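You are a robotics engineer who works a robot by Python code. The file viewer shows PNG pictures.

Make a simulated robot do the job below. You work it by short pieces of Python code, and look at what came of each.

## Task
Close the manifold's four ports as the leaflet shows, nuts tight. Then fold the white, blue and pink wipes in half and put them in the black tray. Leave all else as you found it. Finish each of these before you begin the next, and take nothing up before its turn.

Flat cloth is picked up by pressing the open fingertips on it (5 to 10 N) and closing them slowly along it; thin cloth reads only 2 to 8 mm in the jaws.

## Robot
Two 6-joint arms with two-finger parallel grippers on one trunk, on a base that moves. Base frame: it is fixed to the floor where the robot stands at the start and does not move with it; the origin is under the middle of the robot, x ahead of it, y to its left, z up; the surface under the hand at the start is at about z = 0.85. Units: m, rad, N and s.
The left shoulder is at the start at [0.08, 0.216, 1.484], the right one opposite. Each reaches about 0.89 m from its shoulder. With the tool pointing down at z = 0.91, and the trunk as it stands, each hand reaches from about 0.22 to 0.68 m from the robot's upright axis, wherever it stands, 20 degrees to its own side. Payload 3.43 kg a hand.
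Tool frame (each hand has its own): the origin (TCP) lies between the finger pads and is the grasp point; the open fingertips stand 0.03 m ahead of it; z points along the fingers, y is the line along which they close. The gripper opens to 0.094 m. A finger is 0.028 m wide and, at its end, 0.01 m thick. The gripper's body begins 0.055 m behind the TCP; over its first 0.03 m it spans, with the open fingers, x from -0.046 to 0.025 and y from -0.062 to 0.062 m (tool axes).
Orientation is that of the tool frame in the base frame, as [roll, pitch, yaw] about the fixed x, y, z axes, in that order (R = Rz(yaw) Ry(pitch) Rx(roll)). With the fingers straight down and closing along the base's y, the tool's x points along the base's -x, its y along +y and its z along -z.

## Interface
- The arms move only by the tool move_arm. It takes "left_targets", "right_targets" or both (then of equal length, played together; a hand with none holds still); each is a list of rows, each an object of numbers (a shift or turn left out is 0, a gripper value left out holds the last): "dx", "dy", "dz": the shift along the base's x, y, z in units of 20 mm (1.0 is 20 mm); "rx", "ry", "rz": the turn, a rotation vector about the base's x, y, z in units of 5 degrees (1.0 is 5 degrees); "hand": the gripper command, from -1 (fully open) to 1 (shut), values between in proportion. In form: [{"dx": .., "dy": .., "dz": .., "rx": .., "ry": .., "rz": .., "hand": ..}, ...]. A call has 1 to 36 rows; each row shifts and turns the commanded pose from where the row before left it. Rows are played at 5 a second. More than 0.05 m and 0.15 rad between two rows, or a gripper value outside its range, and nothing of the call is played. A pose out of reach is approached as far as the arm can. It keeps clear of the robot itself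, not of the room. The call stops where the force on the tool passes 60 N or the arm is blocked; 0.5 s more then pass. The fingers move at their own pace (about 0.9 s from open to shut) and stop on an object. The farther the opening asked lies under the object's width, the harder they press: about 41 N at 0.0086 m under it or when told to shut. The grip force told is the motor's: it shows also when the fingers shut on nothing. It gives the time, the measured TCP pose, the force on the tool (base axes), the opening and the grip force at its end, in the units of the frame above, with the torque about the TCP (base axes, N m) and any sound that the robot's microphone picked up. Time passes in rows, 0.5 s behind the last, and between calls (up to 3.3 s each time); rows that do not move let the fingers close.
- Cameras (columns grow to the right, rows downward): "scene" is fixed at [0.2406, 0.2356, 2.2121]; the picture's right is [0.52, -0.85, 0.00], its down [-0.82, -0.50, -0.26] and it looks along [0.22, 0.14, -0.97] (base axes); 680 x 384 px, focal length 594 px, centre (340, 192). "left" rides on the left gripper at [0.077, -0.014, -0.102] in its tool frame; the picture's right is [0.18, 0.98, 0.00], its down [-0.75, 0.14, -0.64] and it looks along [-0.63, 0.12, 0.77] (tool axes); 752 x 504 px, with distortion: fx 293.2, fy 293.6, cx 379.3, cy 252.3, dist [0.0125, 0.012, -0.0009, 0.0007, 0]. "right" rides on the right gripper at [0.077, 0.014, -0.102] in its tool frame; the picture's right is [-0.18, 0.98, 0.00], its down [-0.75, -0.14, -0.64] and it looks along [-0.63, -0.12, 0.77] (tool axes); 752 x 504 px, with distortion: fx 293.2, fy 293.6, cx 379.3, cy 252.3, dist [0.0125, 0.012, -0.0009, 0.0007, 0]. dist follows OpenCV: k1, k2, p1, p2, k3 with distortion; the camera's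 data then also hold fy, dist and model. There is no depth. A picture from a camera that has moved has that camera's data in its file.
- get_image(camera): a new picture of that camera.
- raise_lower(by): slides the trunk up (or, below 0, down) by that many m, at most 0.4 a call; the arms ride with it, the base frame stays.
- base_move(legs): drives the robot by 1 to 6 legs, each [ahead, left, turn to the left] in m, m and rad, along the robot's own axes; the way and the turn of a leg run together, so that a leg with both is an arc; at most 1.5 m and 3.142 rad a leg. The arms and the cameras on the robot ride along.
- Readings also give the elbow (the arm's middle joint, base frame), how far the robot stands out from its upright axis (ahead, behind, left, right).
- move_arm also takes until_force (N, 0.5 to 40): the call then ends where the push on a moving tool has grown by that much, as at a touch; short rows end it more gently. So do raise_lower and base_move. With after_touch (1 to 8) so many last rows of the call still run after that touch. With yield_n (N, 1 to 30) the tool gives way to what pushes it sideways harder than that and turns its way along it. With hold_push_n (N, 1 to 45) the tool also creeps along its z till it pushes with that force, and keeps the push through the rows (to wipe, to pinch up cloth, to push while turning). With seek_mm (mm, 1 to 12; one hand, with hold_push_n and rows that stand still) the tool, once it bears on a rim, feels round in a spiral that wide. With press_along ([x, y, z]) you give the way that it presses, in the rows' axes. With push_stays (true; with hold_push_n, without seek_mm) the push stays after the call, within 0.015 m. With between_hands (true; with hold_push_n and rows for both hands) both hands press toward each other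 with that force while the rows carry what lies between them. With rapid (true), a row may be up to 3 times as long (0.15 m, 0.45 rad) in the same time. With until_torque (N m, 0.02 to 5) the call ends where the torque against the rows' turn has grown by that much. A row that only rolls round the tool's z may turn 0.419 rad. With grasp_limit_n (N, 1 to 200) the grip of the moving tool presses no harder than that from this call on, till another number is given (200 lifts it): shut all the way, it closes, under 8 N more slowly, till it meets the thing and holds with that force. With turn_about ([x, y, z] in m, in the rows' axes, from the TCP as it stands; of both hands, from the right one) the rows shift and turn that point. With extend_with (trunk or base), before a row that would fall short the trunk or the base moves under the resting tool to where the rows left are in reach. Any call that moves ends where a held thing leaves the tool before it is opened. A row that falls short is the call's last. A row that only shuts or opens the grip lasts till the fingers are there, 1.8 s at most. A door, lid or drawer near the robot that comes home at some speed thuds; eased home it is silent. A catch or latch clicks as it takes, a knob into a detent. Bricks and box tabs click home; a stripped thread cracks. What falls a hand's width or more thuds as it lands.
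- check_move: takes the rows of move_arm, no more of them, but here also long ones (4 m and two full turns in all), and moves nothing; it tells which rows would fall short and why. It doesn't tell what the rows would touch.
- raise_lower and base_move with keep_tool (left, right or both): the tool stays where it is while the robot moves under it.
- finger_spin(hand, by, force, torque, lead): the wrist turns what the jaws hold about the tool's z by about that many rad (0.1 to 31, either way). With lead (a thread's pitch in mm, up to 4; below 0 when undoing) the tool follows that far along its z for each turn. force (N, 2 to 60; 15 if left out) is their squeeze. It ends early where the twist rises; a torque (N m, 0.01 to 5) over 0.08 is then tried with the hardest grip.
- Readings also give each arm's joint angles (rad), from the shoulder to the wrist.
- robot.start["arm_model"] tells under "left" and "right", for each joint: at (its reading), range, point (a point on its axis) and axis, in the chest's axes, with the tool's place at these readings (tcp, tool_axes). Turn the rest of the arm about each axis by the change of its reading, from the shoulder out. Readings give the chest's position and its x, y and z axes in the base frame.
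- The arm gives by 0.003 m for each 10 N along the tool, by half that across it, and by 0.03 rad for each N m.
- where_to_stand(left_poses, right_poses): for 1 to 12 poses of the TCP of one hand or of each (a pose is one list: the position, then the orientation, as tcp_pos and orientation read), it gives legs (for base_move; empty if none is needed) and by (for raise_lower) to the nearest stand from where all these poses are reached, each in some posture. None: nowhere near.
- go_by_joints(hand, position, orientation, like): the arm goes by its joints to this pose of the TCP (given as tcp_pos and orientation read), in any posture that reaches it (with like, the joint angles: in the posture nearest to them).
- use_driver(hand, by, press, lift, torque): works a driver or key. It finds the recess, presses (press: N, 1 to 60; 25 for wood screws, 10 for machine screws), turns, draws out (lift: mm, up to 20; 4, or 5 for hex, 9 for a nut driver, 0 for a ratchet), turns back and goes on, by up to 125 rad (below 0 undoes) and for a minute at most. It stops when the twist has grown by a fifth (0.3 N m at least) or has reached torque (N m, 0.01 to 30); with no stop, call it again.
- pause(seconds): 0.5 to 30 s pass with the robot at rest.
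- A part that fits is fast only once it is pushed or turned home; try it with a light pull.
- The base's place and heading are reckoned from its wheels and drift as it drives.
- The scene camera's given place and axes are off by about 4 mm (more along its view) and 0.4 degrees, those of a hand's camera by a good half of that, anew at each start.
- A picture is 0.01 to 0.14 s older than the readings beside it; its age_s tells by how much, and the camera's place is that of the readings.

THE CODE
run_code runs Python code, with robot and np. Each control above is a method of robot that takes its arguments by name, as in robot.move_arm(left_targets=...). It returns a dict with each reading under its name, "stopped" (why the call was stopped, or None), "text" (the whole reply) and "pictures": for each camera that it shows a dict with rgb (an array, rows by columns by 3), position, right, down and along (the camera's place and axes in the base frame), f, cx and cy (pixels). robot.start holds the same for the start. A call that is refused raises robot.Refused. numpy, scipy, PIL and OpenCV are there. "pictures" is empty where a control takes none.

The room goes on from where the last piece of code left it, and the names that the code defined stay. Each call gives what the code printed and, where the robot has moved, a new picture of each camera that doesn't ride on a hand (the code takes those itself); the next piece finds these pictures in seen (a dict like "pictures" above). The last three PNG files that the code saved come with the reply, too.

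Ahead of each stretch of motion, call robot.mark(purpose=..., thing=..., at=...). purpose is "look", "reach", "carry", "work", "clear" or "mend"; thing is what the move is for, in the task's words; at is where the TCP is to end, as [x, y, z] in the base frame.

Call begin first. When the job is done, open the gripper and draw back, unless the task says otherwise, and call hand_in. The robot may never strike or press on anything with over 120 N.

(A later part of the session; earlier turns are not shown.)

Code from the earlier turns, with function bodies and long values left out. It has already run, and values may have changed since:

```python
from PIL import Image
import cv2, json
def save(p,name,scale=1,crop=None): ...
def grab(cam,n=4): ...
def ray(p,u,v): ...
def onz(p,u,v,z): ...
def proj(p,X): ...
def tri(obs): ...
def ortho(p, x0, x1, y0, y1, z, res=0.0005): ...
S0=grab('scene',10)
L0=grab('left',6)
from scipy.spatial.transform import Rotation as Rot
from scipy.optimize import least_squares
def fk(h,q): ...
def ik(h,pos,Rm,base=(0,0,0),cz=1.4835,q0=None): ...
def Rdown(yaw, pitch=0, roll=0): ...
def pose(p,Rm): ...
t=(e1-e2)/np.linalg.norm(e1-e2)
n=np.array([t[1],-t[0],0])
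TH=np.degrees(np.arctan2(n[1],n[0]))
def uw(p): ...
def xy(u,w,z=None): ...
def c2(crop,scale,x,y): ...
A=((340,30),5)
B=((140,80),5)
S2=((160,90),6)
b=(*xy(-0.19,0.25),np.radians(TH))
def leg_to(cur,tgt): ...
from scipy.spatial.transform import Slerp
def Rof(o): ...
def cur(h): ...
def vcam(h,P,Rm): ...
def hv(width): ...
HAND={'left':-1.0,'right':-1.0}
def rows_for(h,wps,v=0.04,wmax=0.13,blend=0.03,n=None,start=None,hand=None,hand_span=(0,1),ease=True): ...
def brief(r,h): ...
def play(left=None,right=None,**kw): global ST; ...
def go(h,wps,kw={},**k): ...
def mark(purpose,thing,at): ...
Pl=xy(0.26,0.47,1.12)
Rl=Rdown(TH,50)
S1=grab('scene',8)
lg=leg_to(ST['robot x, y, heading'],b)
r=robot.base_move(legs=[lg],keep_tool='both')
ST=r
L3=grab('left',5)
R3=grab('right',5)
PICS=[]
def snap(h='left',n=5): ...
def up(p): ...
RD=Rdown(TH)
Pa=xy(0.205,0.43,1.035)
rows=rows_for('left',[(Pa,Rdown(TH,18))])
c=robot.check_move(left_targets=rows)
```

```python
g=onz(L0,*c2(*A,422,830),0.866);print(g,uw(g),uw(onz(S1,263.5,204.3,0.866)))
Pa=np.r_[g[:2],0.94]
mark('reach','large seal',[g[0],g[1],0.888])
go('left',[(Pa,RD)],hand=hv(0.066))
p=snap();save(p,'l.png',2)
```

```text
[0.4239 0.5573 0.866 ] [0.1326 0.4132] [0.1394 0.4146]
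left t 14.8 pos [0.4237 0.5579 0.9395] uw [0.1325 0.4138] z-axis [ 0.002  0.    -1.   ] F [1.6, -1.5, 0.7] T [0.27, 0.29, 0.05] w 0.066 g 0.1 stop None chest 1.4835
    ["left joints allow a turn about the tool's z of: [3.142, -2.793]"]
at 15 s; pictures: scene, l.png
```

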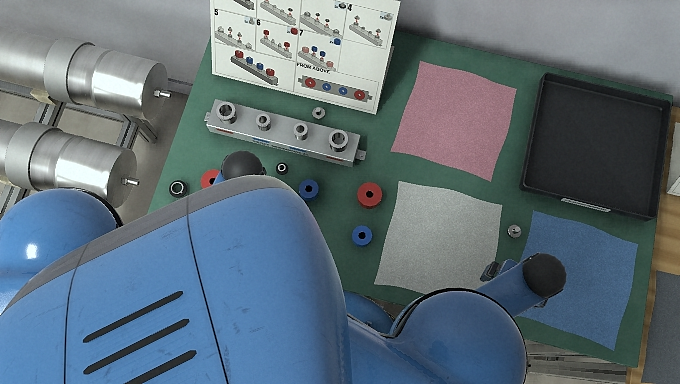

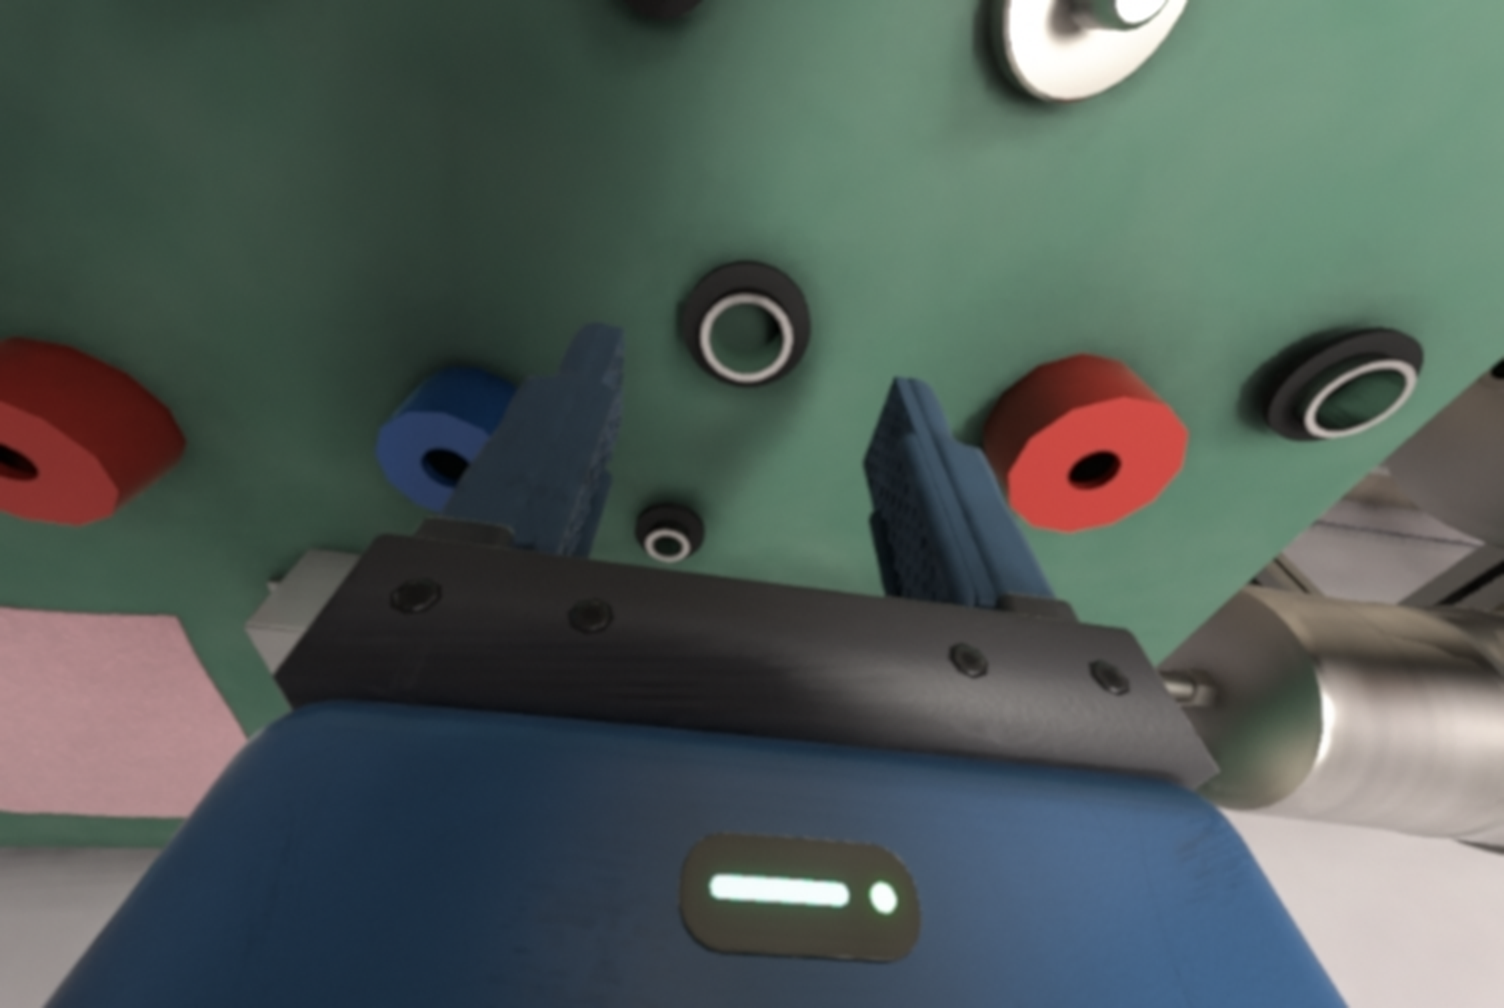

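```python
from scipy.ndimage import map_coordinates, gaussian_filter1d
def sample(p,X,ch=None):
    uv=proj(p,X.reshape(-1,3));g=p['rgb'].astype(float)
    g=g.mean(2) if ch is None else g@np.array(ch,float)
    return map_coordinates(g,[uv[:,1],uv[:,0]],order=3,mode='nearest').reshape(X.shape[:-1])
def cfit(p,c,r,mode='ridge',span=0.003,ch=None,arc=None,it=3,fixr=False):
    """horizontal circle at height c[2]; mode: ridge, in (brighter inside), out (brighter outside)"""
    c=np.array(c,float)
    th=np.radians(np.arange(0,360,5.) if arc is None else np.concatenate([np.arange(a,b_,4.) for a,b_ in arc]))+np.radians(TH)
    for k in range(it):
        rr=r+np.linspace(-span,span,61)
        X=c+np.stack([np.outer(np.cos(th),rr),np.outer(np.sin(th),rr),np.zeros((len(th),len(rr)))],-1)
        I=gaussian_filter1d(sample(p,X,ch),2,axis=1,mode='nearest')
        J=I if mode=='ridge' else np.gradient(I,axis=1)*(-1 if mode=='in' else 1)
        j=J.argmax(1);ok=(j>1)&(j<59);E=X[np.arange(len(th)),j][ok,:2]
        if fixr:
            s=least_squares(lambda x:np.linalg.norm(E-x,axis=1)-r,c[:2],loss='cauchy',f_scale=0.0002,x_scale=0.001);c[:2]=s.x
        else:
            s=least_squares(lambda x:np.linalg.norm(E-x[:2],axis=1)-x[2],np.r_[c[:2],r],loss='cauchy',f_scale=0.0002,x_scale=0.001);c[:2]=s.x[:2];r=s.x[2]
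        span=max(span*0.7,0.0015)
    return c,r,float(np.median(np.abs(s.fun)))
def view(p,c,half=0.04,res=0.0002,circles=()):
    """top view in table axes about c, on the plane of c"""
    a=np.arange(half,-half,-res);U,W=np.meshgrid(a,a,indexing='ij')
    X=np.array(c)+U[...,None]*n+W[...,None]*t
    uv=proj(p,X.reshape(-1,3)).reshape(*U.shape,2).astype(np.float32)
    im=cv2.remap(p['rgb'],uv[...,0],uv[...,1],cv2.INTER_CUBIC)
    for cc,r in circles:
        d=np.array(cc)-c;cv2.circle(im,(int(round((half-d@t)/res*16)),int(round((half-d@n)/res*16))),int(r/res*16),(255,255,0),1,cv2.LINE_AA,4)
    return im
def px2(x,y): return (x/2-0.5,y/2-0.5)
P0_,P1_=PICS[0],PICS[1]
OB={} # name -> list of (pic, u, v, r/height)
def addc(name,p,px,z,r,mode='ridge',**k):
    c,r,e=cfit(p,onz(p,*px,z) if len(px)==2 else px,r,mode,**k);uv=proj(p,c)[0]
    OB.setdefault(name,[]);OB[name]=[o for o in OB[name] if o[0] is not p]+[(p,uv[0],uv[1],r/(p['position'][2]-c[2]))]
    print(name,c,round(r,5),round(e,5));return view(p,c,0.03,0.0002,[(c,r)])
ims=[addc('ringL2',P1_,px2(747,337),0.868,0.013),addc('ringL2',L0,c2(*A,422,830),0.868,0.013),
addc('ringL1',P1_,px2(1360,399),0.868,0.013),addc('ringL1',L0,c2(*A,1552,647),0.868,0.013),
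addc('ringS1',P1_,px2(667,544),0.868,0.008),addc('ringS1',L0,c2(*A,352,1183),0.868,0.008),addc('ringS1',P0_,px2(681,153),0.868,0.008),
addc('ringS2',L0,c2(*A,205,385),0.868,0.008),
addc('red1',P1_,px2(1094,470),0.885,0.0075,'out',ch=(1,0,0)),addc('red1',L0,c2(*A,1068,889),0.885,0.0075,'out',ch=(1,0,0)),
addc('blue1',L0,c2(*B,1012,880),0.885,0.0075,'out',ch=(0,0,1)),
addc('P4',P0_,px2(388,361),0.94,0.017),addc('P3',P0_,px2(597,396),0.94,0.011),addc('P2',P0_,px2(787,427),0.94,0.011),
addc('blue2',L0,c2(*B,219,654),0.885,0.0075,'out',ch=(0,0,1))]
save(np.vstack([np.hstack(ims[i:i+5]) for i in (0,5,10)]),'a.png')
for k,o in OB.items():
    if len(o)>1: print(k,*tri([x[:3] for x in o]))
print(tri([x[:3] for x in OB['ringS1'] if x[0] is not L0]))
```

```text
ringL2 [0.4255 0.5553 0.868 ] 0.01298 5e-05
ringL2 [0.4232 0.5568 0.868 ] 0.013 5e-05
ringL1 [0.3538 0.7448 0.868 ] 0.01304 5e-05
ringL1 [0.3514 0.7477 0.868 ] 0.01311 5e-05
ringS1 [0.5205 0.5662 0.868 ] 0.00762 5e-05
ringS1 [0.5191 0.5677 0.868 ] 0.00767 0.0001
ringS1 [0.5226 0.5666 0.868 ] 0.00762 5e-05
ringS2 [0.3509 0.4987 0.868 ] 0.00761 4e-05
red1 [0.4072 0.6749 0.885 ] 0.00781 7e-05
red1 [0.4046 0.6781 0.885 ] 0.00772 6e-05
blue1 [0.5026 0.4843 0.885 ] 0.00761 5e-05
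P4 [0.6193 0.4842 0.94  ] 0.01652 0.00033
P3 [0.5952 0.5638 0.94  ] 0.01128 0.00028
P2 [0.5712 0.6437 0.94  ] 0.01121 0.00013
blue2 [0.474 0.327 0.885] 0.0079 0.0001
ringL2 [0.4265 0.5572 0.8632] [0.0013056668812659264, 0.0013056668812661547]
ringL1 [0.3538 0.7578 0.8578] [5.337186348407673e-06, 5.337186348535044e-06]
ringS1 [0.5235 0.5676 0.8646] [0.000592388589773185, 0.001774403788119327, 0.0012079967828431872]
red1 [0.4134 0.6928 0.8664] [0.00011004665724742141, 0.00011004665724770725]
(array([0.5248, 0.5671, 0.8636]), [0.00027012819074127506, 0.000270128190741076])
at 15 s; pictures: a.png
```

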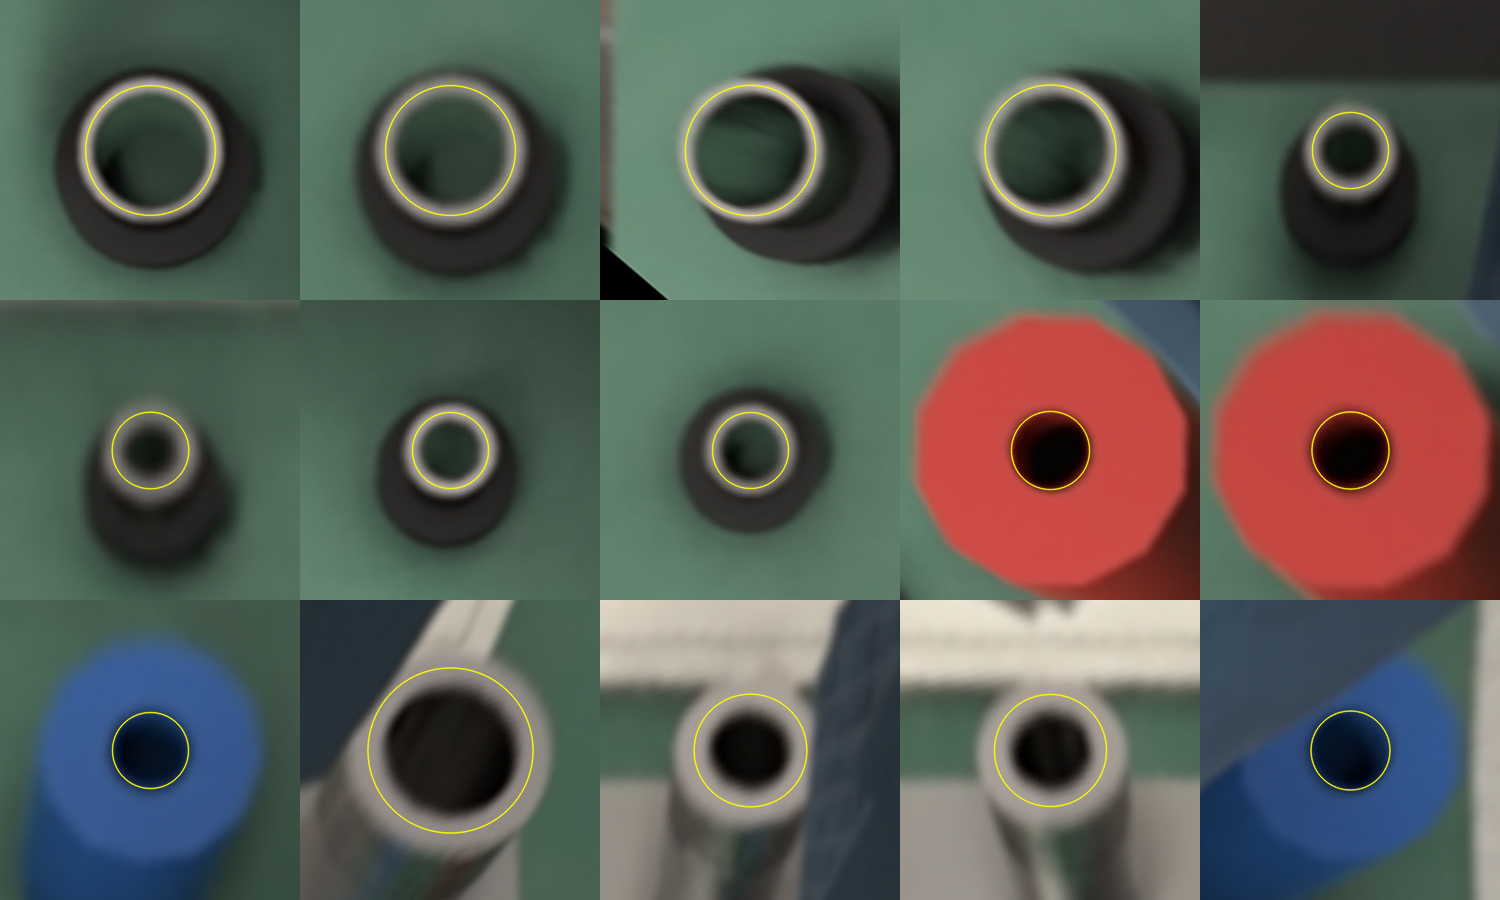

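```python
def tool2w(p,v): return p['P']+np.atleast_2d(v)@p['R'].T
def zoom(p,box,s,pts=(),gamma=1.0,col=(255,255,0)):
    im=np.array(Image.fromarray((255*(p['rgb']/255.)**gamma).astype(np.uint8)).crop(box).resize(((box[2]-box[0])*s,(box[3]-box[1])*s),Image.BICUBIC))
    for X in pts:
        for uv in proj(p,X): cv2.circle(im,(int(round((uv[0]+.5-box[0])*s)),int(round((uv[1]+.5-box[1])*s))),2,col,-1)
    return im
def fpts(p): return [tool2w(p,[[x,sy*p['w']/2,z] for x in (-0.014,-0.007,0,0.007,0.014) for z in (0.03,0.02,0.0) for sy in (-1,1)])]
save(zoom(P1_,(250,120,520,310),6,fpts(P1_),0.7),'a.png')
save(zoom(P0_,(230,130,540,310),5,fpts(P0_),0.7),'b.png')
save(np.hstack([zoom(P1_,(615,150,725,235),8,gamma=0.5),zoom(P1_,(300,235,370,320),8,gamma=0.5)]),'c.png')
```

```text
at 15 s; pictures: a.png, b.png, c.png
```

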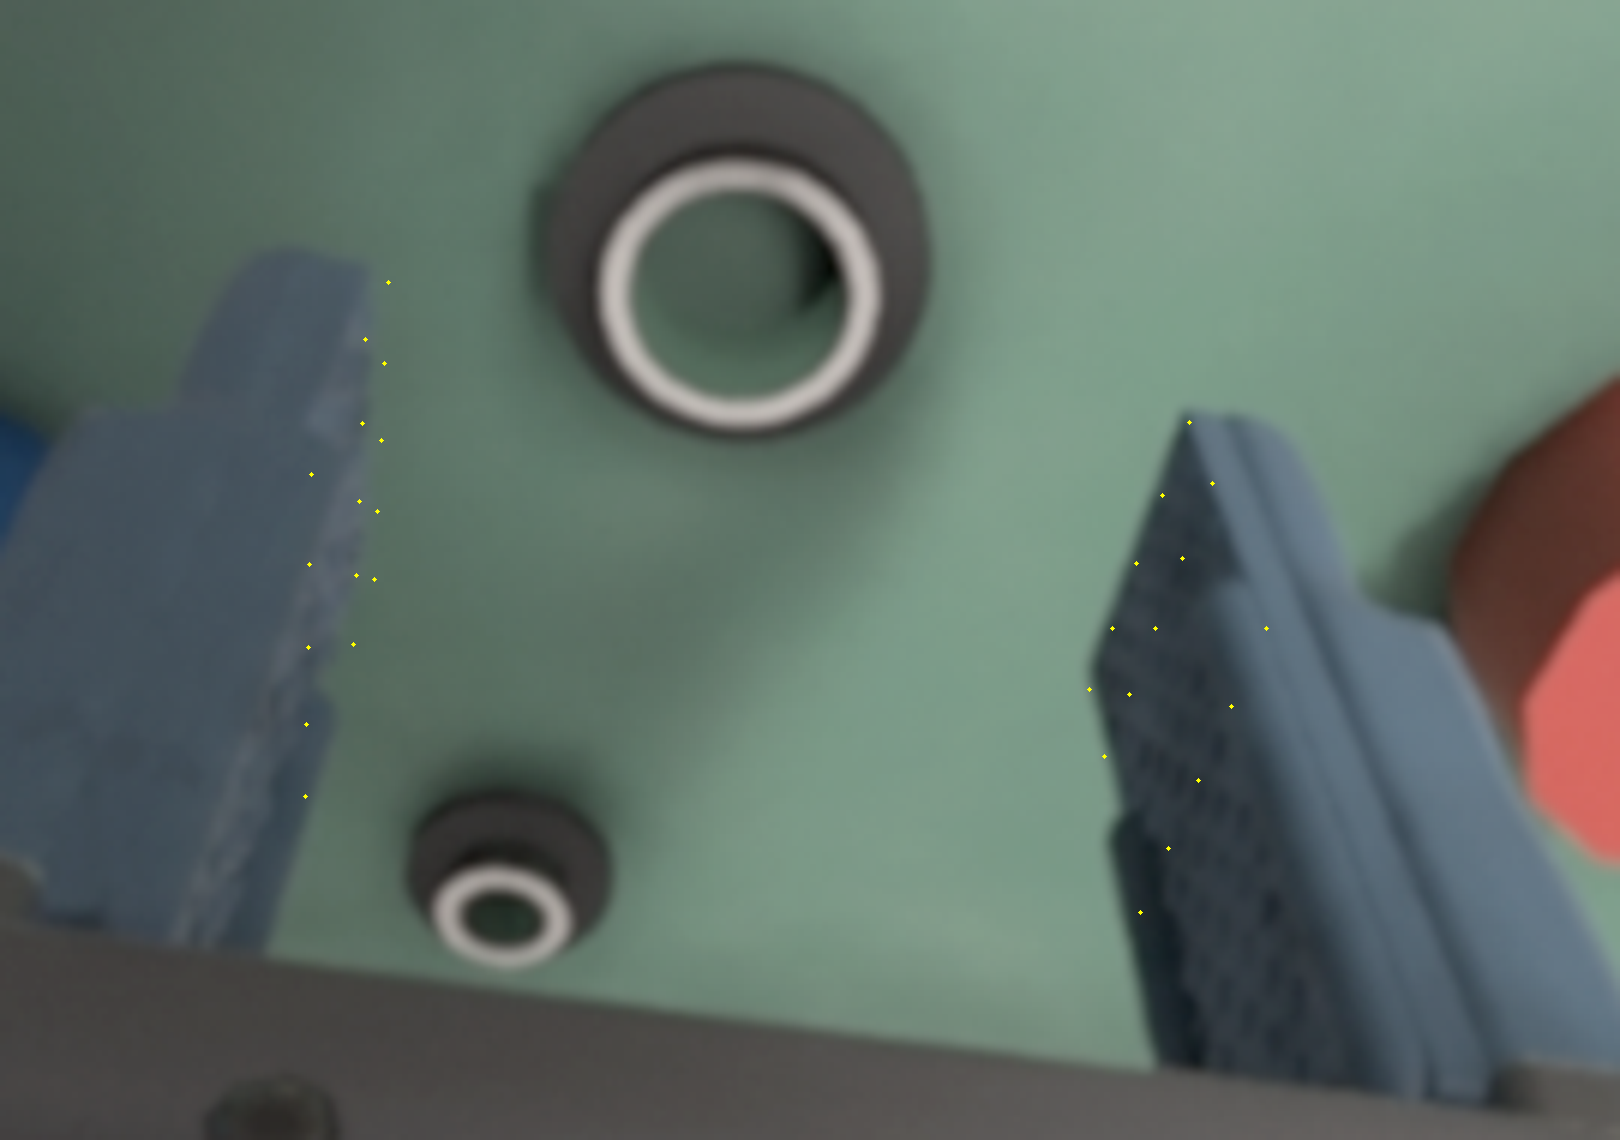

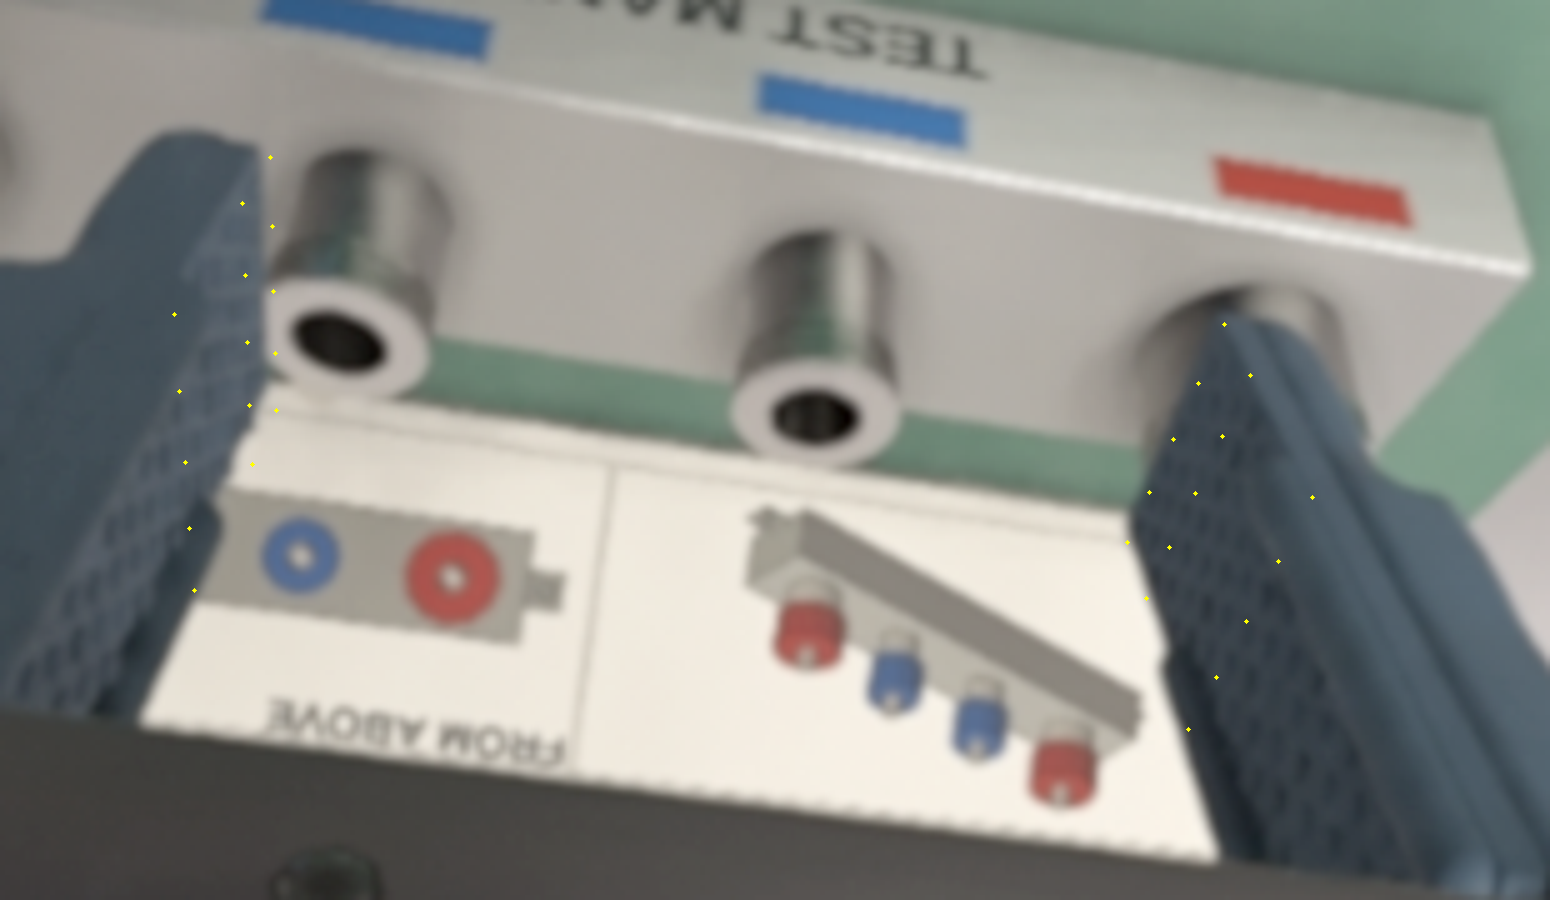

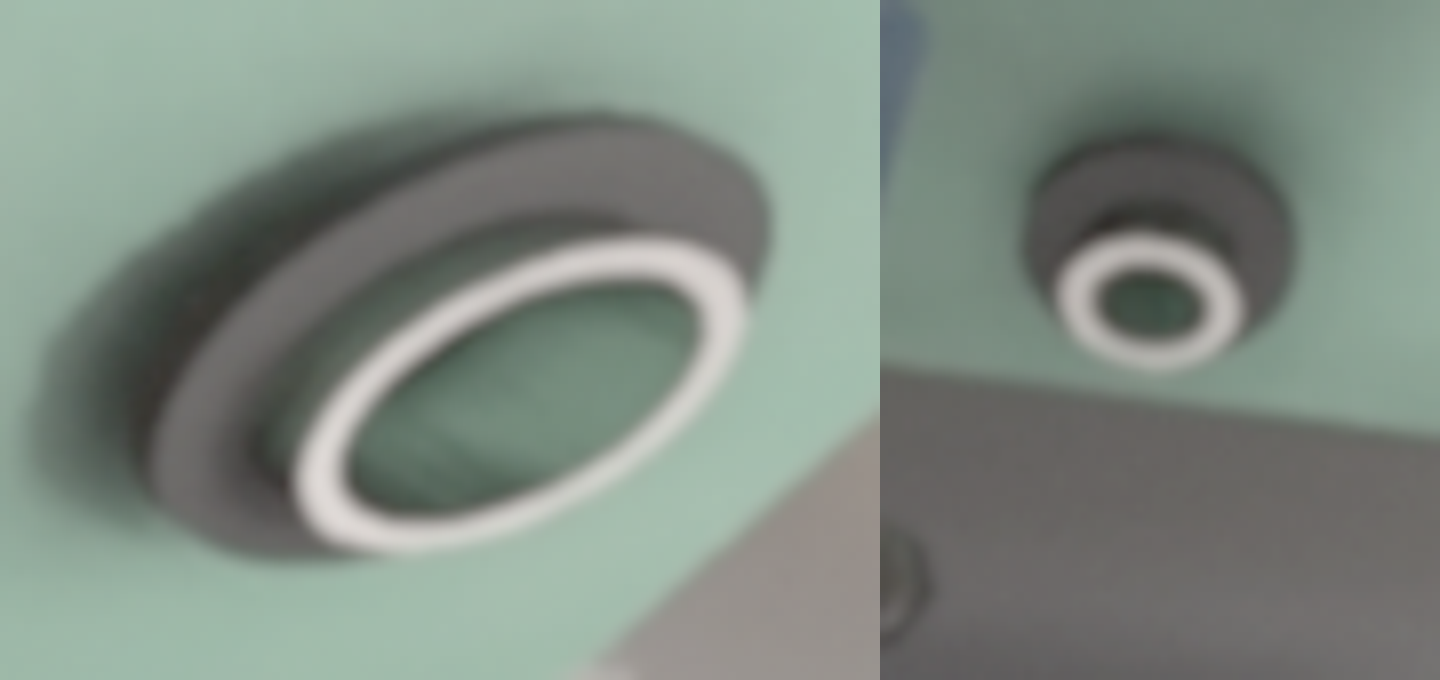

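```python
P0_['epoch']=P1_['epoch']=1;L0['epoch']=0;L0['h']='left';L0['P']=np.array(robot.start['left_tcp_pos']);L0['R']=Rof(robot.start['left_orientation'])
for k in ('P2','P3','P4'): OB[k]=[]
ims=[addc('P4',P0_,px2(388,361),0.925,0.0145,'out'),addc('P3',P0_,px2(597,396),0.925,0.009,'out'),addc('P2',P0_,px2(787,427),0.925,0.009,'out')]
SC={'ringL1':c2(*S2,101,586),'ringS1':c2(*S2,730,465),'red1':c2(*S2,318,547),'blue1':c2(*S2,892,592),'blue2':c2(*S2,1212,873),'red2':c2(*S2,1257,626),
'P1':c2(*S2,394,122),'P2':c2(*S2,618,177),'P3':c2(*S2,843,232),'P4':c2(*S2,1071,291)}
SO={}
for k,px in SC.items():
    z,r,m,ch={'ringL':(0.866,0.013,'ridge',None),'ringS':(0.866,0.0076,'ridge',None),'red':(0.885,0.0075,'out',(1,0,0)),'blue':(0.885,0.0075,'out',(0,0,1)),'P':(0.925,0.0145 if k in('P1','P4') else 0.009,'out',None)}[k[:-1]]
    c,r,e=cfit(S0,onz(S0,*px,z),r,m,ch=ch,span=0.004);SO[k]=proj(S0,c)[0];print(k,c,r,e)
for k,px,r in (('ringL2',(263.5,204.3),0.013),('ringS2',(267,243.5),0.0076)):
    c,r,e=cfit(S1,onz(S1,*px,0.866),r,span=0.004);SO[k]=proj(S1,c)[0];print(k,c,r,e)
FING=[(P1_,c2((250,120),6,370,262),1,-1),(P1_,c2((250,120),6,1186,408),1,1),(P1_,c2((250,120),6,1090,665),-1,1),
(P0_,c2((230,130),5,258,146),1,-1),(P0_,c2((230,130),5,1222,313),1,1),(P0_,c2((230,130),5,1128,522),-1,1)]
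def corr(p,m,dr=None):
    """picture with mount correction m (shift, turn in tool axes) and base drift dr"""
    q=dict(p);Rm=p['R'];dR=Rm@Rot.from_rotvec(m[3:6]).as_matrix()@Rm.T
    pos=p['position']+Rm@m[:3]
    if dr is not None:
        Rz=Rot.from_euler('z',dr[2]).as_matrix();c0=np.array([0.45,0.55,0]);pos=Rz@(pos-c0)+c0+np.array([dr[0],dr[1],0]);dR=Rz@dR
    q.update(position=pos,right=dR@p['right'],down=dR@p['down'],along=dR@p['along']);return q
def scorr(p,s):
    q=dict(p);dR=Rot.from_rotvec(s[3:]).as_matrix();q.update(position=p['position']+s[:3],right=dR@p['right'],down=dR@p['down'],along=dR@p['along']);return q
def cls(k): return k[:-1] if k[0]!='P' else ('PL' if k in('P1','P4') else 'PS')
def bundle(verbose=True):
    names=sorted(set(OB)|set(SO));cl=sorted({cls(k) for k in names})
    pics=[];[pics.append(o[0]) for k in names for o in OB.get(k,[]) if not any(o[0] is q for q in pics)]
    zg=lambda c:0.925 if c[0]=='P' else 0.866 if c[:4]=='ring' else 0.885
    x0=np.r_[np.zeros(6+3+6),0.0135,0,[zg(c) for c in cl],[0.01]*len(cl),np.concatenate([(onz(OB[k][0][0],*OB[k][0][1:3],zg(cls(k))) if OB.get(k) else onz(S0,*SO[k],zg(cls(k))))[:2] for k in names]),np.zeros(6*len(pics))]
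    nc=len(cl);nn=len(names)
    def un(x): return x[:6],x[6:9],x[9:15],x[15],x[16],dict(zip(cl,x[17:17+nc])),dict(zip(cl,x[17+nc:17+2*nc])),dict(zip(names,x[17+2*nc:17+2*nc+2*nn].reshape(-1,2))),x[17+2*nc+2*nn:].reshape(-1,6)
    def f(x):
        m,dr,s,a,dw,Z,RR,XY,E=un(x);res=[m[:3]/0.0015,m[3:]/0.003,dr/0.01,s[:3]/0.008,s[3:]/0.01,[(a-0.0138)/0.0005,dw/0.0004],(E/np.array([4e-4]*3+[1e-3]*3)).ravel()]
        cp={id(p):corr(p,m+E[i],dr if p.get('epoch',1)==0 else None) for i,p in enumerate(pics)};sp=scorr(S0,s)
        for k in names:
            X=np.r_[XY[k],Z[cls(k)]]
            for p,u,v,rr in OB.get(k,[]):
                q=cp[id(p)];res.append((proj(q,X)[0]-[u,v])/0.25)
                res.append([(rr*(q['position'][2]-X[2])-RR[cls(k)])/0.00012])
            if k in SO: res.append((proj(sp,X)[0]-SO[k])/0.25)
        for p,px,sx,sy in FING:
            res.append((proj(corr(p,m),tool2w(p,[sx*a,sy*(p['w']/2+dw),0.03]))[0]-px)/0.8)
        if 'PL' in Z:
            res.append([(Z['PL']-Z['PS'])/0.0003]);d=(XY['P1']-XY['P4'])/3
            res.append((XY['P3']-XY['P4']-d)/0.0002);res.append((XY['P2']-XY['P4']-2*d)/0.0002)
        res.append([(Z['ringL']-Z['ringS'])/0.001])
        return np.concatenate(res)
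    s=least_squares(f,x0,x_scale=0.001,loss='soft_l1');m,dr,sc,a,dw,Z,RR,XY,E=un(s.x)
    sd=np.sqrt(np.diag(np.linalg.pinv(s.jac.T@s.jac)))
    if verbose:
        print('cost',s.cost,len(s.fun)-len(x0),'mount',m,'sd',sd[:6],'drift',dr,'scene',sc,a,dw)
        for i,c in enumerate(cl): print(c,'z %.4f +-%.4f r %.5f'%(Z[c],sd[17+i],RR[c]))
        for k in names: print(k,XY[k],uw(XY[k]))
    return m,dr,sc,{k:np.r_[XY[k],Z[cls(k)]] for k in names},RR
MC,DR,SCC,POS,RAD=bundle()
```

```text
P4 [0.6393 0.4782 0.925 ] 0.01428 0.00015
P3 [0.6132 0.565  0.925 ] 0.00862 0.0001
P2 [0.587  0.6518 0.925 ] 0.00852 9e-05
ringL1 [0.3576 0.7577 0.866 ] 0.01330695186156374 0.00013027643494426585
ringS1 [0.5281 0.5748 0.866 ] 0.007568591209271328 7.256544422679524e-05
red1 [0.4125 0.6883 0.885 ] 0.008212577089443064 0.00013146709967312275
blue1 [0.5134 0.4885 0.885 ] 0.008013546404610848 0.00018821149066544206
blue2 [0.4834 0.3265 0.885 ] 0.008097746566642158 0.00014124455250285033
red2 [0.5755 0.3614 0.885 ] 0.008088234972445938 0.00019155593560916343
P1 [0.5643 0.7473 0.925 ] 0.014683968498422227 0.00013745140751978552
P2 [0.5903 0.6607 0.925 ] 0.00917275961799032 0.00017876601331649495
P3 [0.6161 0.5738 0.925 ] 0.009120027073234022 0.00016349786160711928
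P4 [0.6421 0.4866 0.925 ] 0.014798388318309137 0.00020459160336458102
ringL2 [0.4304 0.5637 0.866 ] 0.013288884339492922 0.0001400737906869353
ringS2 [0.3567 0.5044 0.866 ] 0.007708272045098878 0.00013792475563414747
cost 5.751219926960751 51 mount [-0.0012  0.0009 -0.0005 -0.0004 -0.0016  0.001 ] sd [0.0008 0.0004 0.0011 0.0022 0.0031 0.0025] drift [ 0.0013 -0.0017  0.0006] scene [ 0.0018 -0.0016 -0.0025 -0.0031  0.0025  0.0004] 0.013394818817033596 0.00037790394481410924
PL z 0.9272 +-0.0016 r 0.01418
PS z 0.9272 +-0.0016 r 0.00851
blue z 0.8780 +-0.0020 r 0.00800
red z 0.8781 +-0.0019 r 0.00807
ringL z 0.8650 +-0.0018 r 0.01325
ringS z 0.8647 +-0.0019 r 0.00776
P1 [0.561 0.739] [0.3158 0.5482]
P2 [0.5869 0.6527] [0.316 0.458]
P3 [0.6128 0.5663] [0.3161 0.3679]
P4 [0.6386 0.4799] [0.3163 0.2777]
blue1 [0.5125 0.4834] [0.1964 0.317 ]
blue2 [0.4828 0.3211] [0.1216 0.17  ]
red1 [0.4112 0.6834] [0.1564 0.5376]
red2 [0.5748 0.356 ] [0.2197 0.1772]
ringL1 [0.3554 0.7507] [0.1221 0.6181]
ringL2 [0.4283 0.5571] [0.1367 0.4117]
ringS1 [0.5259 0.5683] [0.2334 0.3946]
ringS2 [0.3548 0.4982] [0.0495 0.3762]
at 15 s; pictures: none, as the robot has not moved
```

```python
def cp(p): return corr(p,MC,DR if p.get('epoch',1)==0 else None)
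q=cp(P1_);c=POS['ringL1'].copy();c[2]-=0.007
cc,r,e=cfit(q,c,0.02,'in',span=0.002,arc=[(170,350)]);print(cc,r,e,c)
g=POS['ringL2']
mark('reach','large seal',[g[0],g[1],0.888])
go('left',[([g[0],g[1],0.899],RD)],v=0.015,hand=hv(0.036))
p=snap();im=addc('ringL2',p,proj(cp(p),g)[0],0.865,0.013)
MC,DR,SCC,POS,RAD=bundle()
save(zoom(cp(p),(250,120,520,310),5,fpts(p),0.7),'a.png')
```

```text
[0.3554 0.7496 0.858 ] 0.020277978999010876 0.00011408988282440337 [0.3554 0.7507 0.858 ]
left t 16.3 pos [0.4292 0.5567 0.8996] uw [0.1375 0.4111] z-axis [ 0.002  0.    -1.   ] F [0.1, -1.9, 1.6] T [0.26, 0.17, -0.18] w 0.0359 g 0.1 stop None chest 1.4835
    ["left joints allow a turn about the tool's z of: [3.142, -2.793]"]
ringL2 [0.4271 0.5558 0.865 ] 0.01321 5e-05
cost 5.820442719832022 54 mount [-0.0012  0.0009 -0.0005 -0.0004 -0.0018  0.001 ] sd [0.0008 0.0004 0.001  0.0022 0.0031 0.0025] drift [ 0.0014 -0.0016  0.0006] scene [ 0.0019 -0.0014 -0.0032 -0.0032  0.0024  0.0004] 0.01339238772318909 0.0003686458465164616
PL z 0.9273 +-0.0016 r 0.01416
PS z 0.9273 +-0.0016 r 0.00850
blue z 0.8781 +-0.0020 r 0.00799
red z 0.8783 +-0.0018 r 0.00806
ringL z 0.8651 +-0.0017 r 0.01324
ringS z 0.8648 +-0.0018 r 0.00775
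P1 [0.561  0.7389] [0.3157 0.5481]
P2 [0.5868 0.6526] [0.3159 0.458 ]
P3 [0.6127 0.5663] [0.3161 0.3679]
P4 [0.6386 0.48  ] [0.3162 0.2778]
blue1 [0.5125 0.4834] [0.1964 0.3171]
blue2 [0.4828 0.3213] [0.1216 0.1702]
red1 [0.4113 0.6833] [0.1564 0.5375]
red2 [0.5748 0.3562] [0.2198 0.1773]
ringL1 [0.3555 0.7506] [0.1222 0.6179]
ringL2 [0.4284 0.5571] [0.1368 0.4117]
ringS1 [0.5259 0.5683] [0.2334 0.3946]
ringS2 [0.3549 0.4982] [0.0496 0.3762]
at 16 s; pictures: scene, a.png
```

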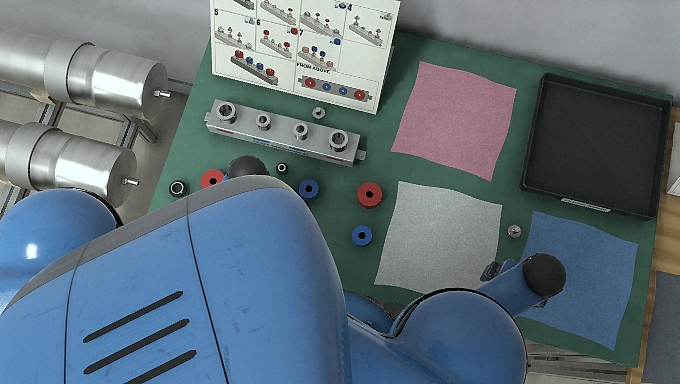

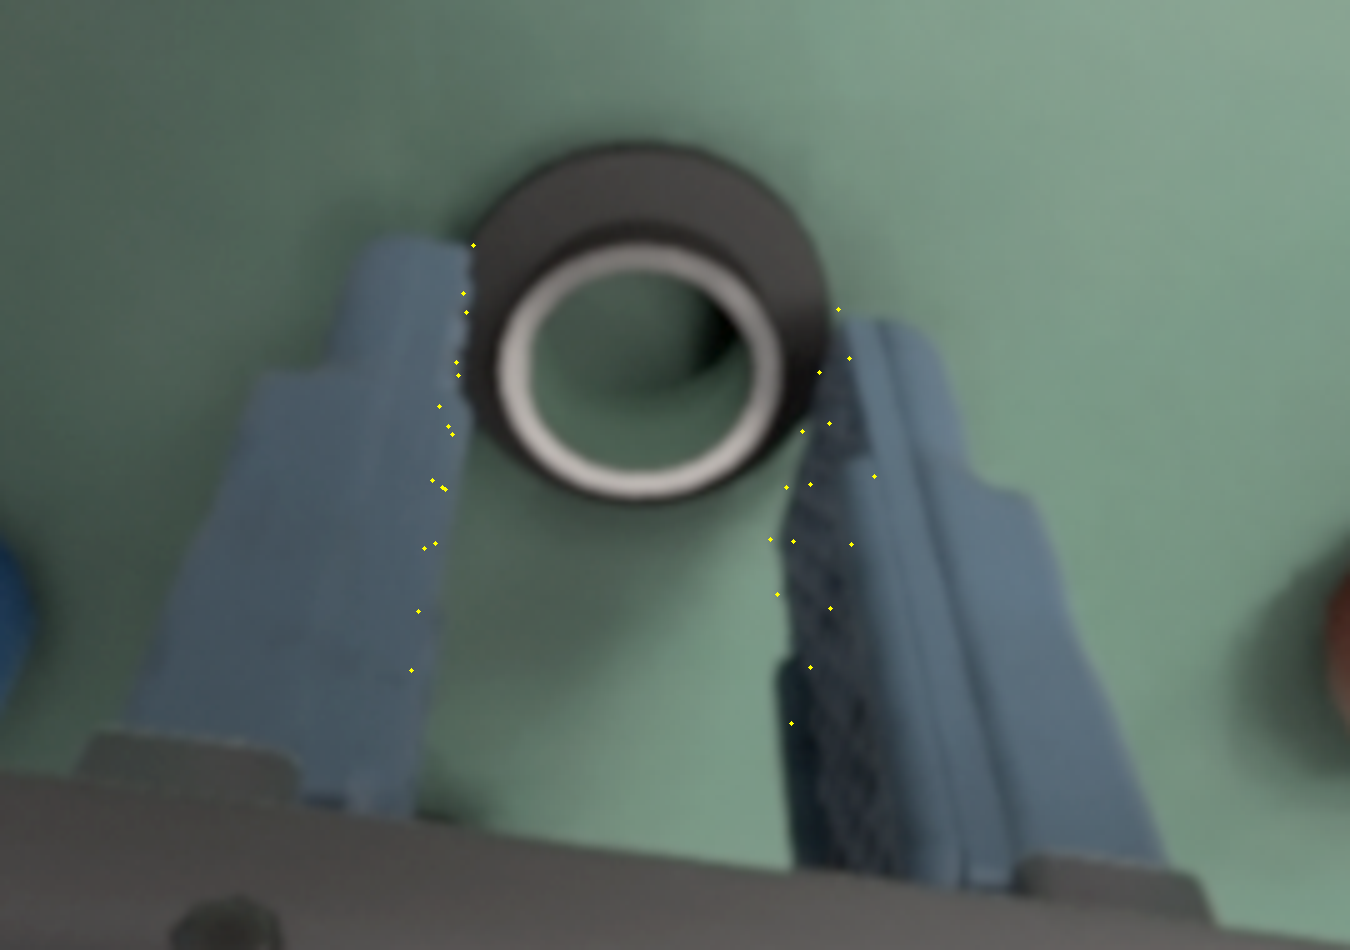

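```python
def steps(d,N,**k):
    d=np.array(d,float)/N/0.02;return [dict(dx=float(d[0]),dy=float(d[1]),dz=float(d[2]),**k) for i in range(N)]
g=POS['ringL2'];P,_=cur('left');d=g-P
rows=steps([d[0]*0.7,d[1]*0.7,-0.008],2)+steps([0,0,-0.007],6)
r=play(left=rows,until_force=5)
p=snap();save(zoom(cp(p),(250,120,520,310),5,fpts(p),0.7),'a.png')
```

```text
left t 17.8 pos [0.4282 0.5569 0.891 ] uw [0.1366 0.4116] z-axis [ 0.002  0.    -1.   ] F [0.9, -0.6, 2.5] T [0.11, 0.2, 0.01] w 0.0359 g 0.0 stop stopped in row 5 (left hand): the force on the tool changed by as much as was asked; the commanded pose now lies on the row's line, as far along as the tool got chest 1.4834
    ["left joints allow a turn about the tool's z of: [3.142, -2.793]", "stopped in row 5 (left hand): the force on the tool changed by as much as was asked; the commanded pose now lies on the row's line, as far along as the tool got"]
at 18 s; pictures: scene, a.png
```

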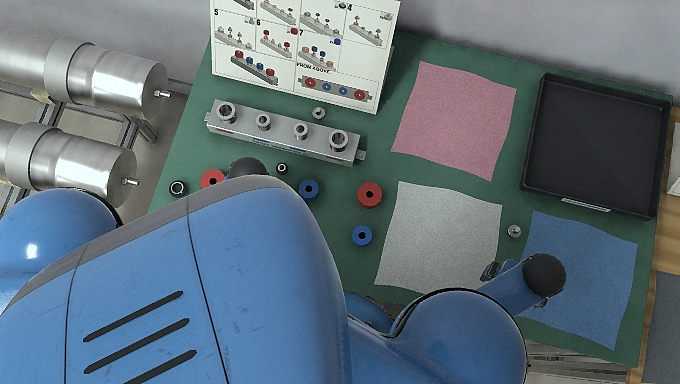

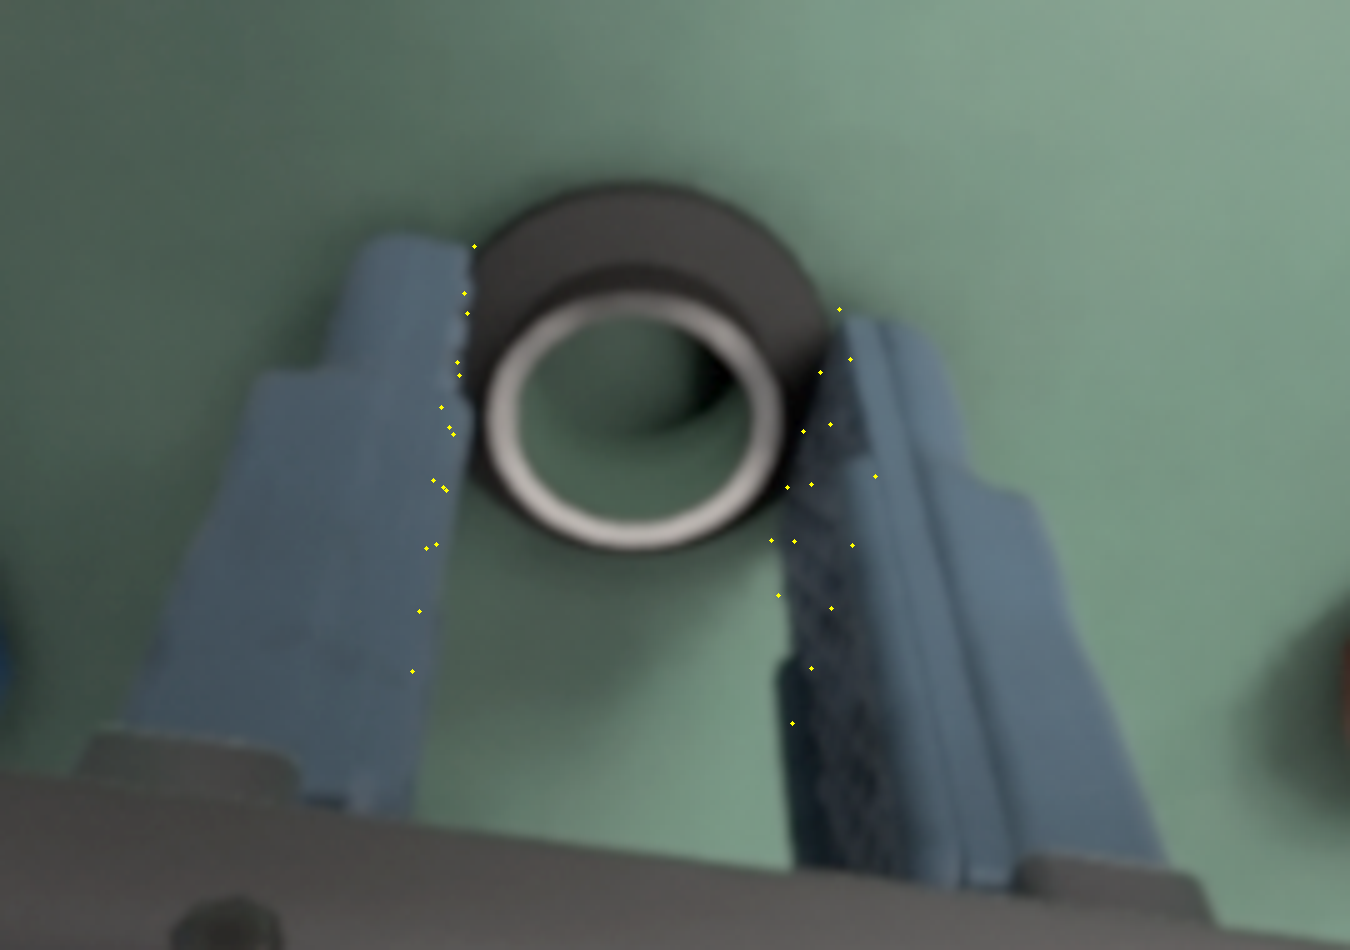

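```python
r=play(left=[{'hand':1.0}],grasp_limit_n=25)
pg=snap()
if 0.024<ST['left_grip_width']<0.032:
    P,_=cur('left')
    mark('carry','large seal',np.r_[POS['P4'][:2],0.962])
    go('left',[(P+[0,0,0.07],RD),(xy(0.30,0.345,1.008),RD)],blend=0.05)
    p=snap();save(p,'l.png',2)
```

```text
left t 18.9 pos [0.4282 0.5568 0.8911] uw [0.1365 0.4115] z-axis [ 0.002  0.    -1.   ] F [0.4, -1.0, 1.8] T [0.13, 0.14, 0.07] w 0.0273 g 23.6 stop None chest 1.4835
    ["left joints allow a turn about the tool's z of: [3.142, -2.793]"]
left t 21.2 pos [0.6043 0.5401 1.0073] uw [0.3005 0.3452] z-axis [-0.009  0.005 -1.   ] F [0.1, -1.6, -0.4] T [0.1, 0.07, -0.14] w 0.0273 g 23.3 stop None chest 1.4835
    ["left joints allow a turn about the tool's z of: [3.142, -2.618]"]
at 21 s; pictures: scene, l.png
```

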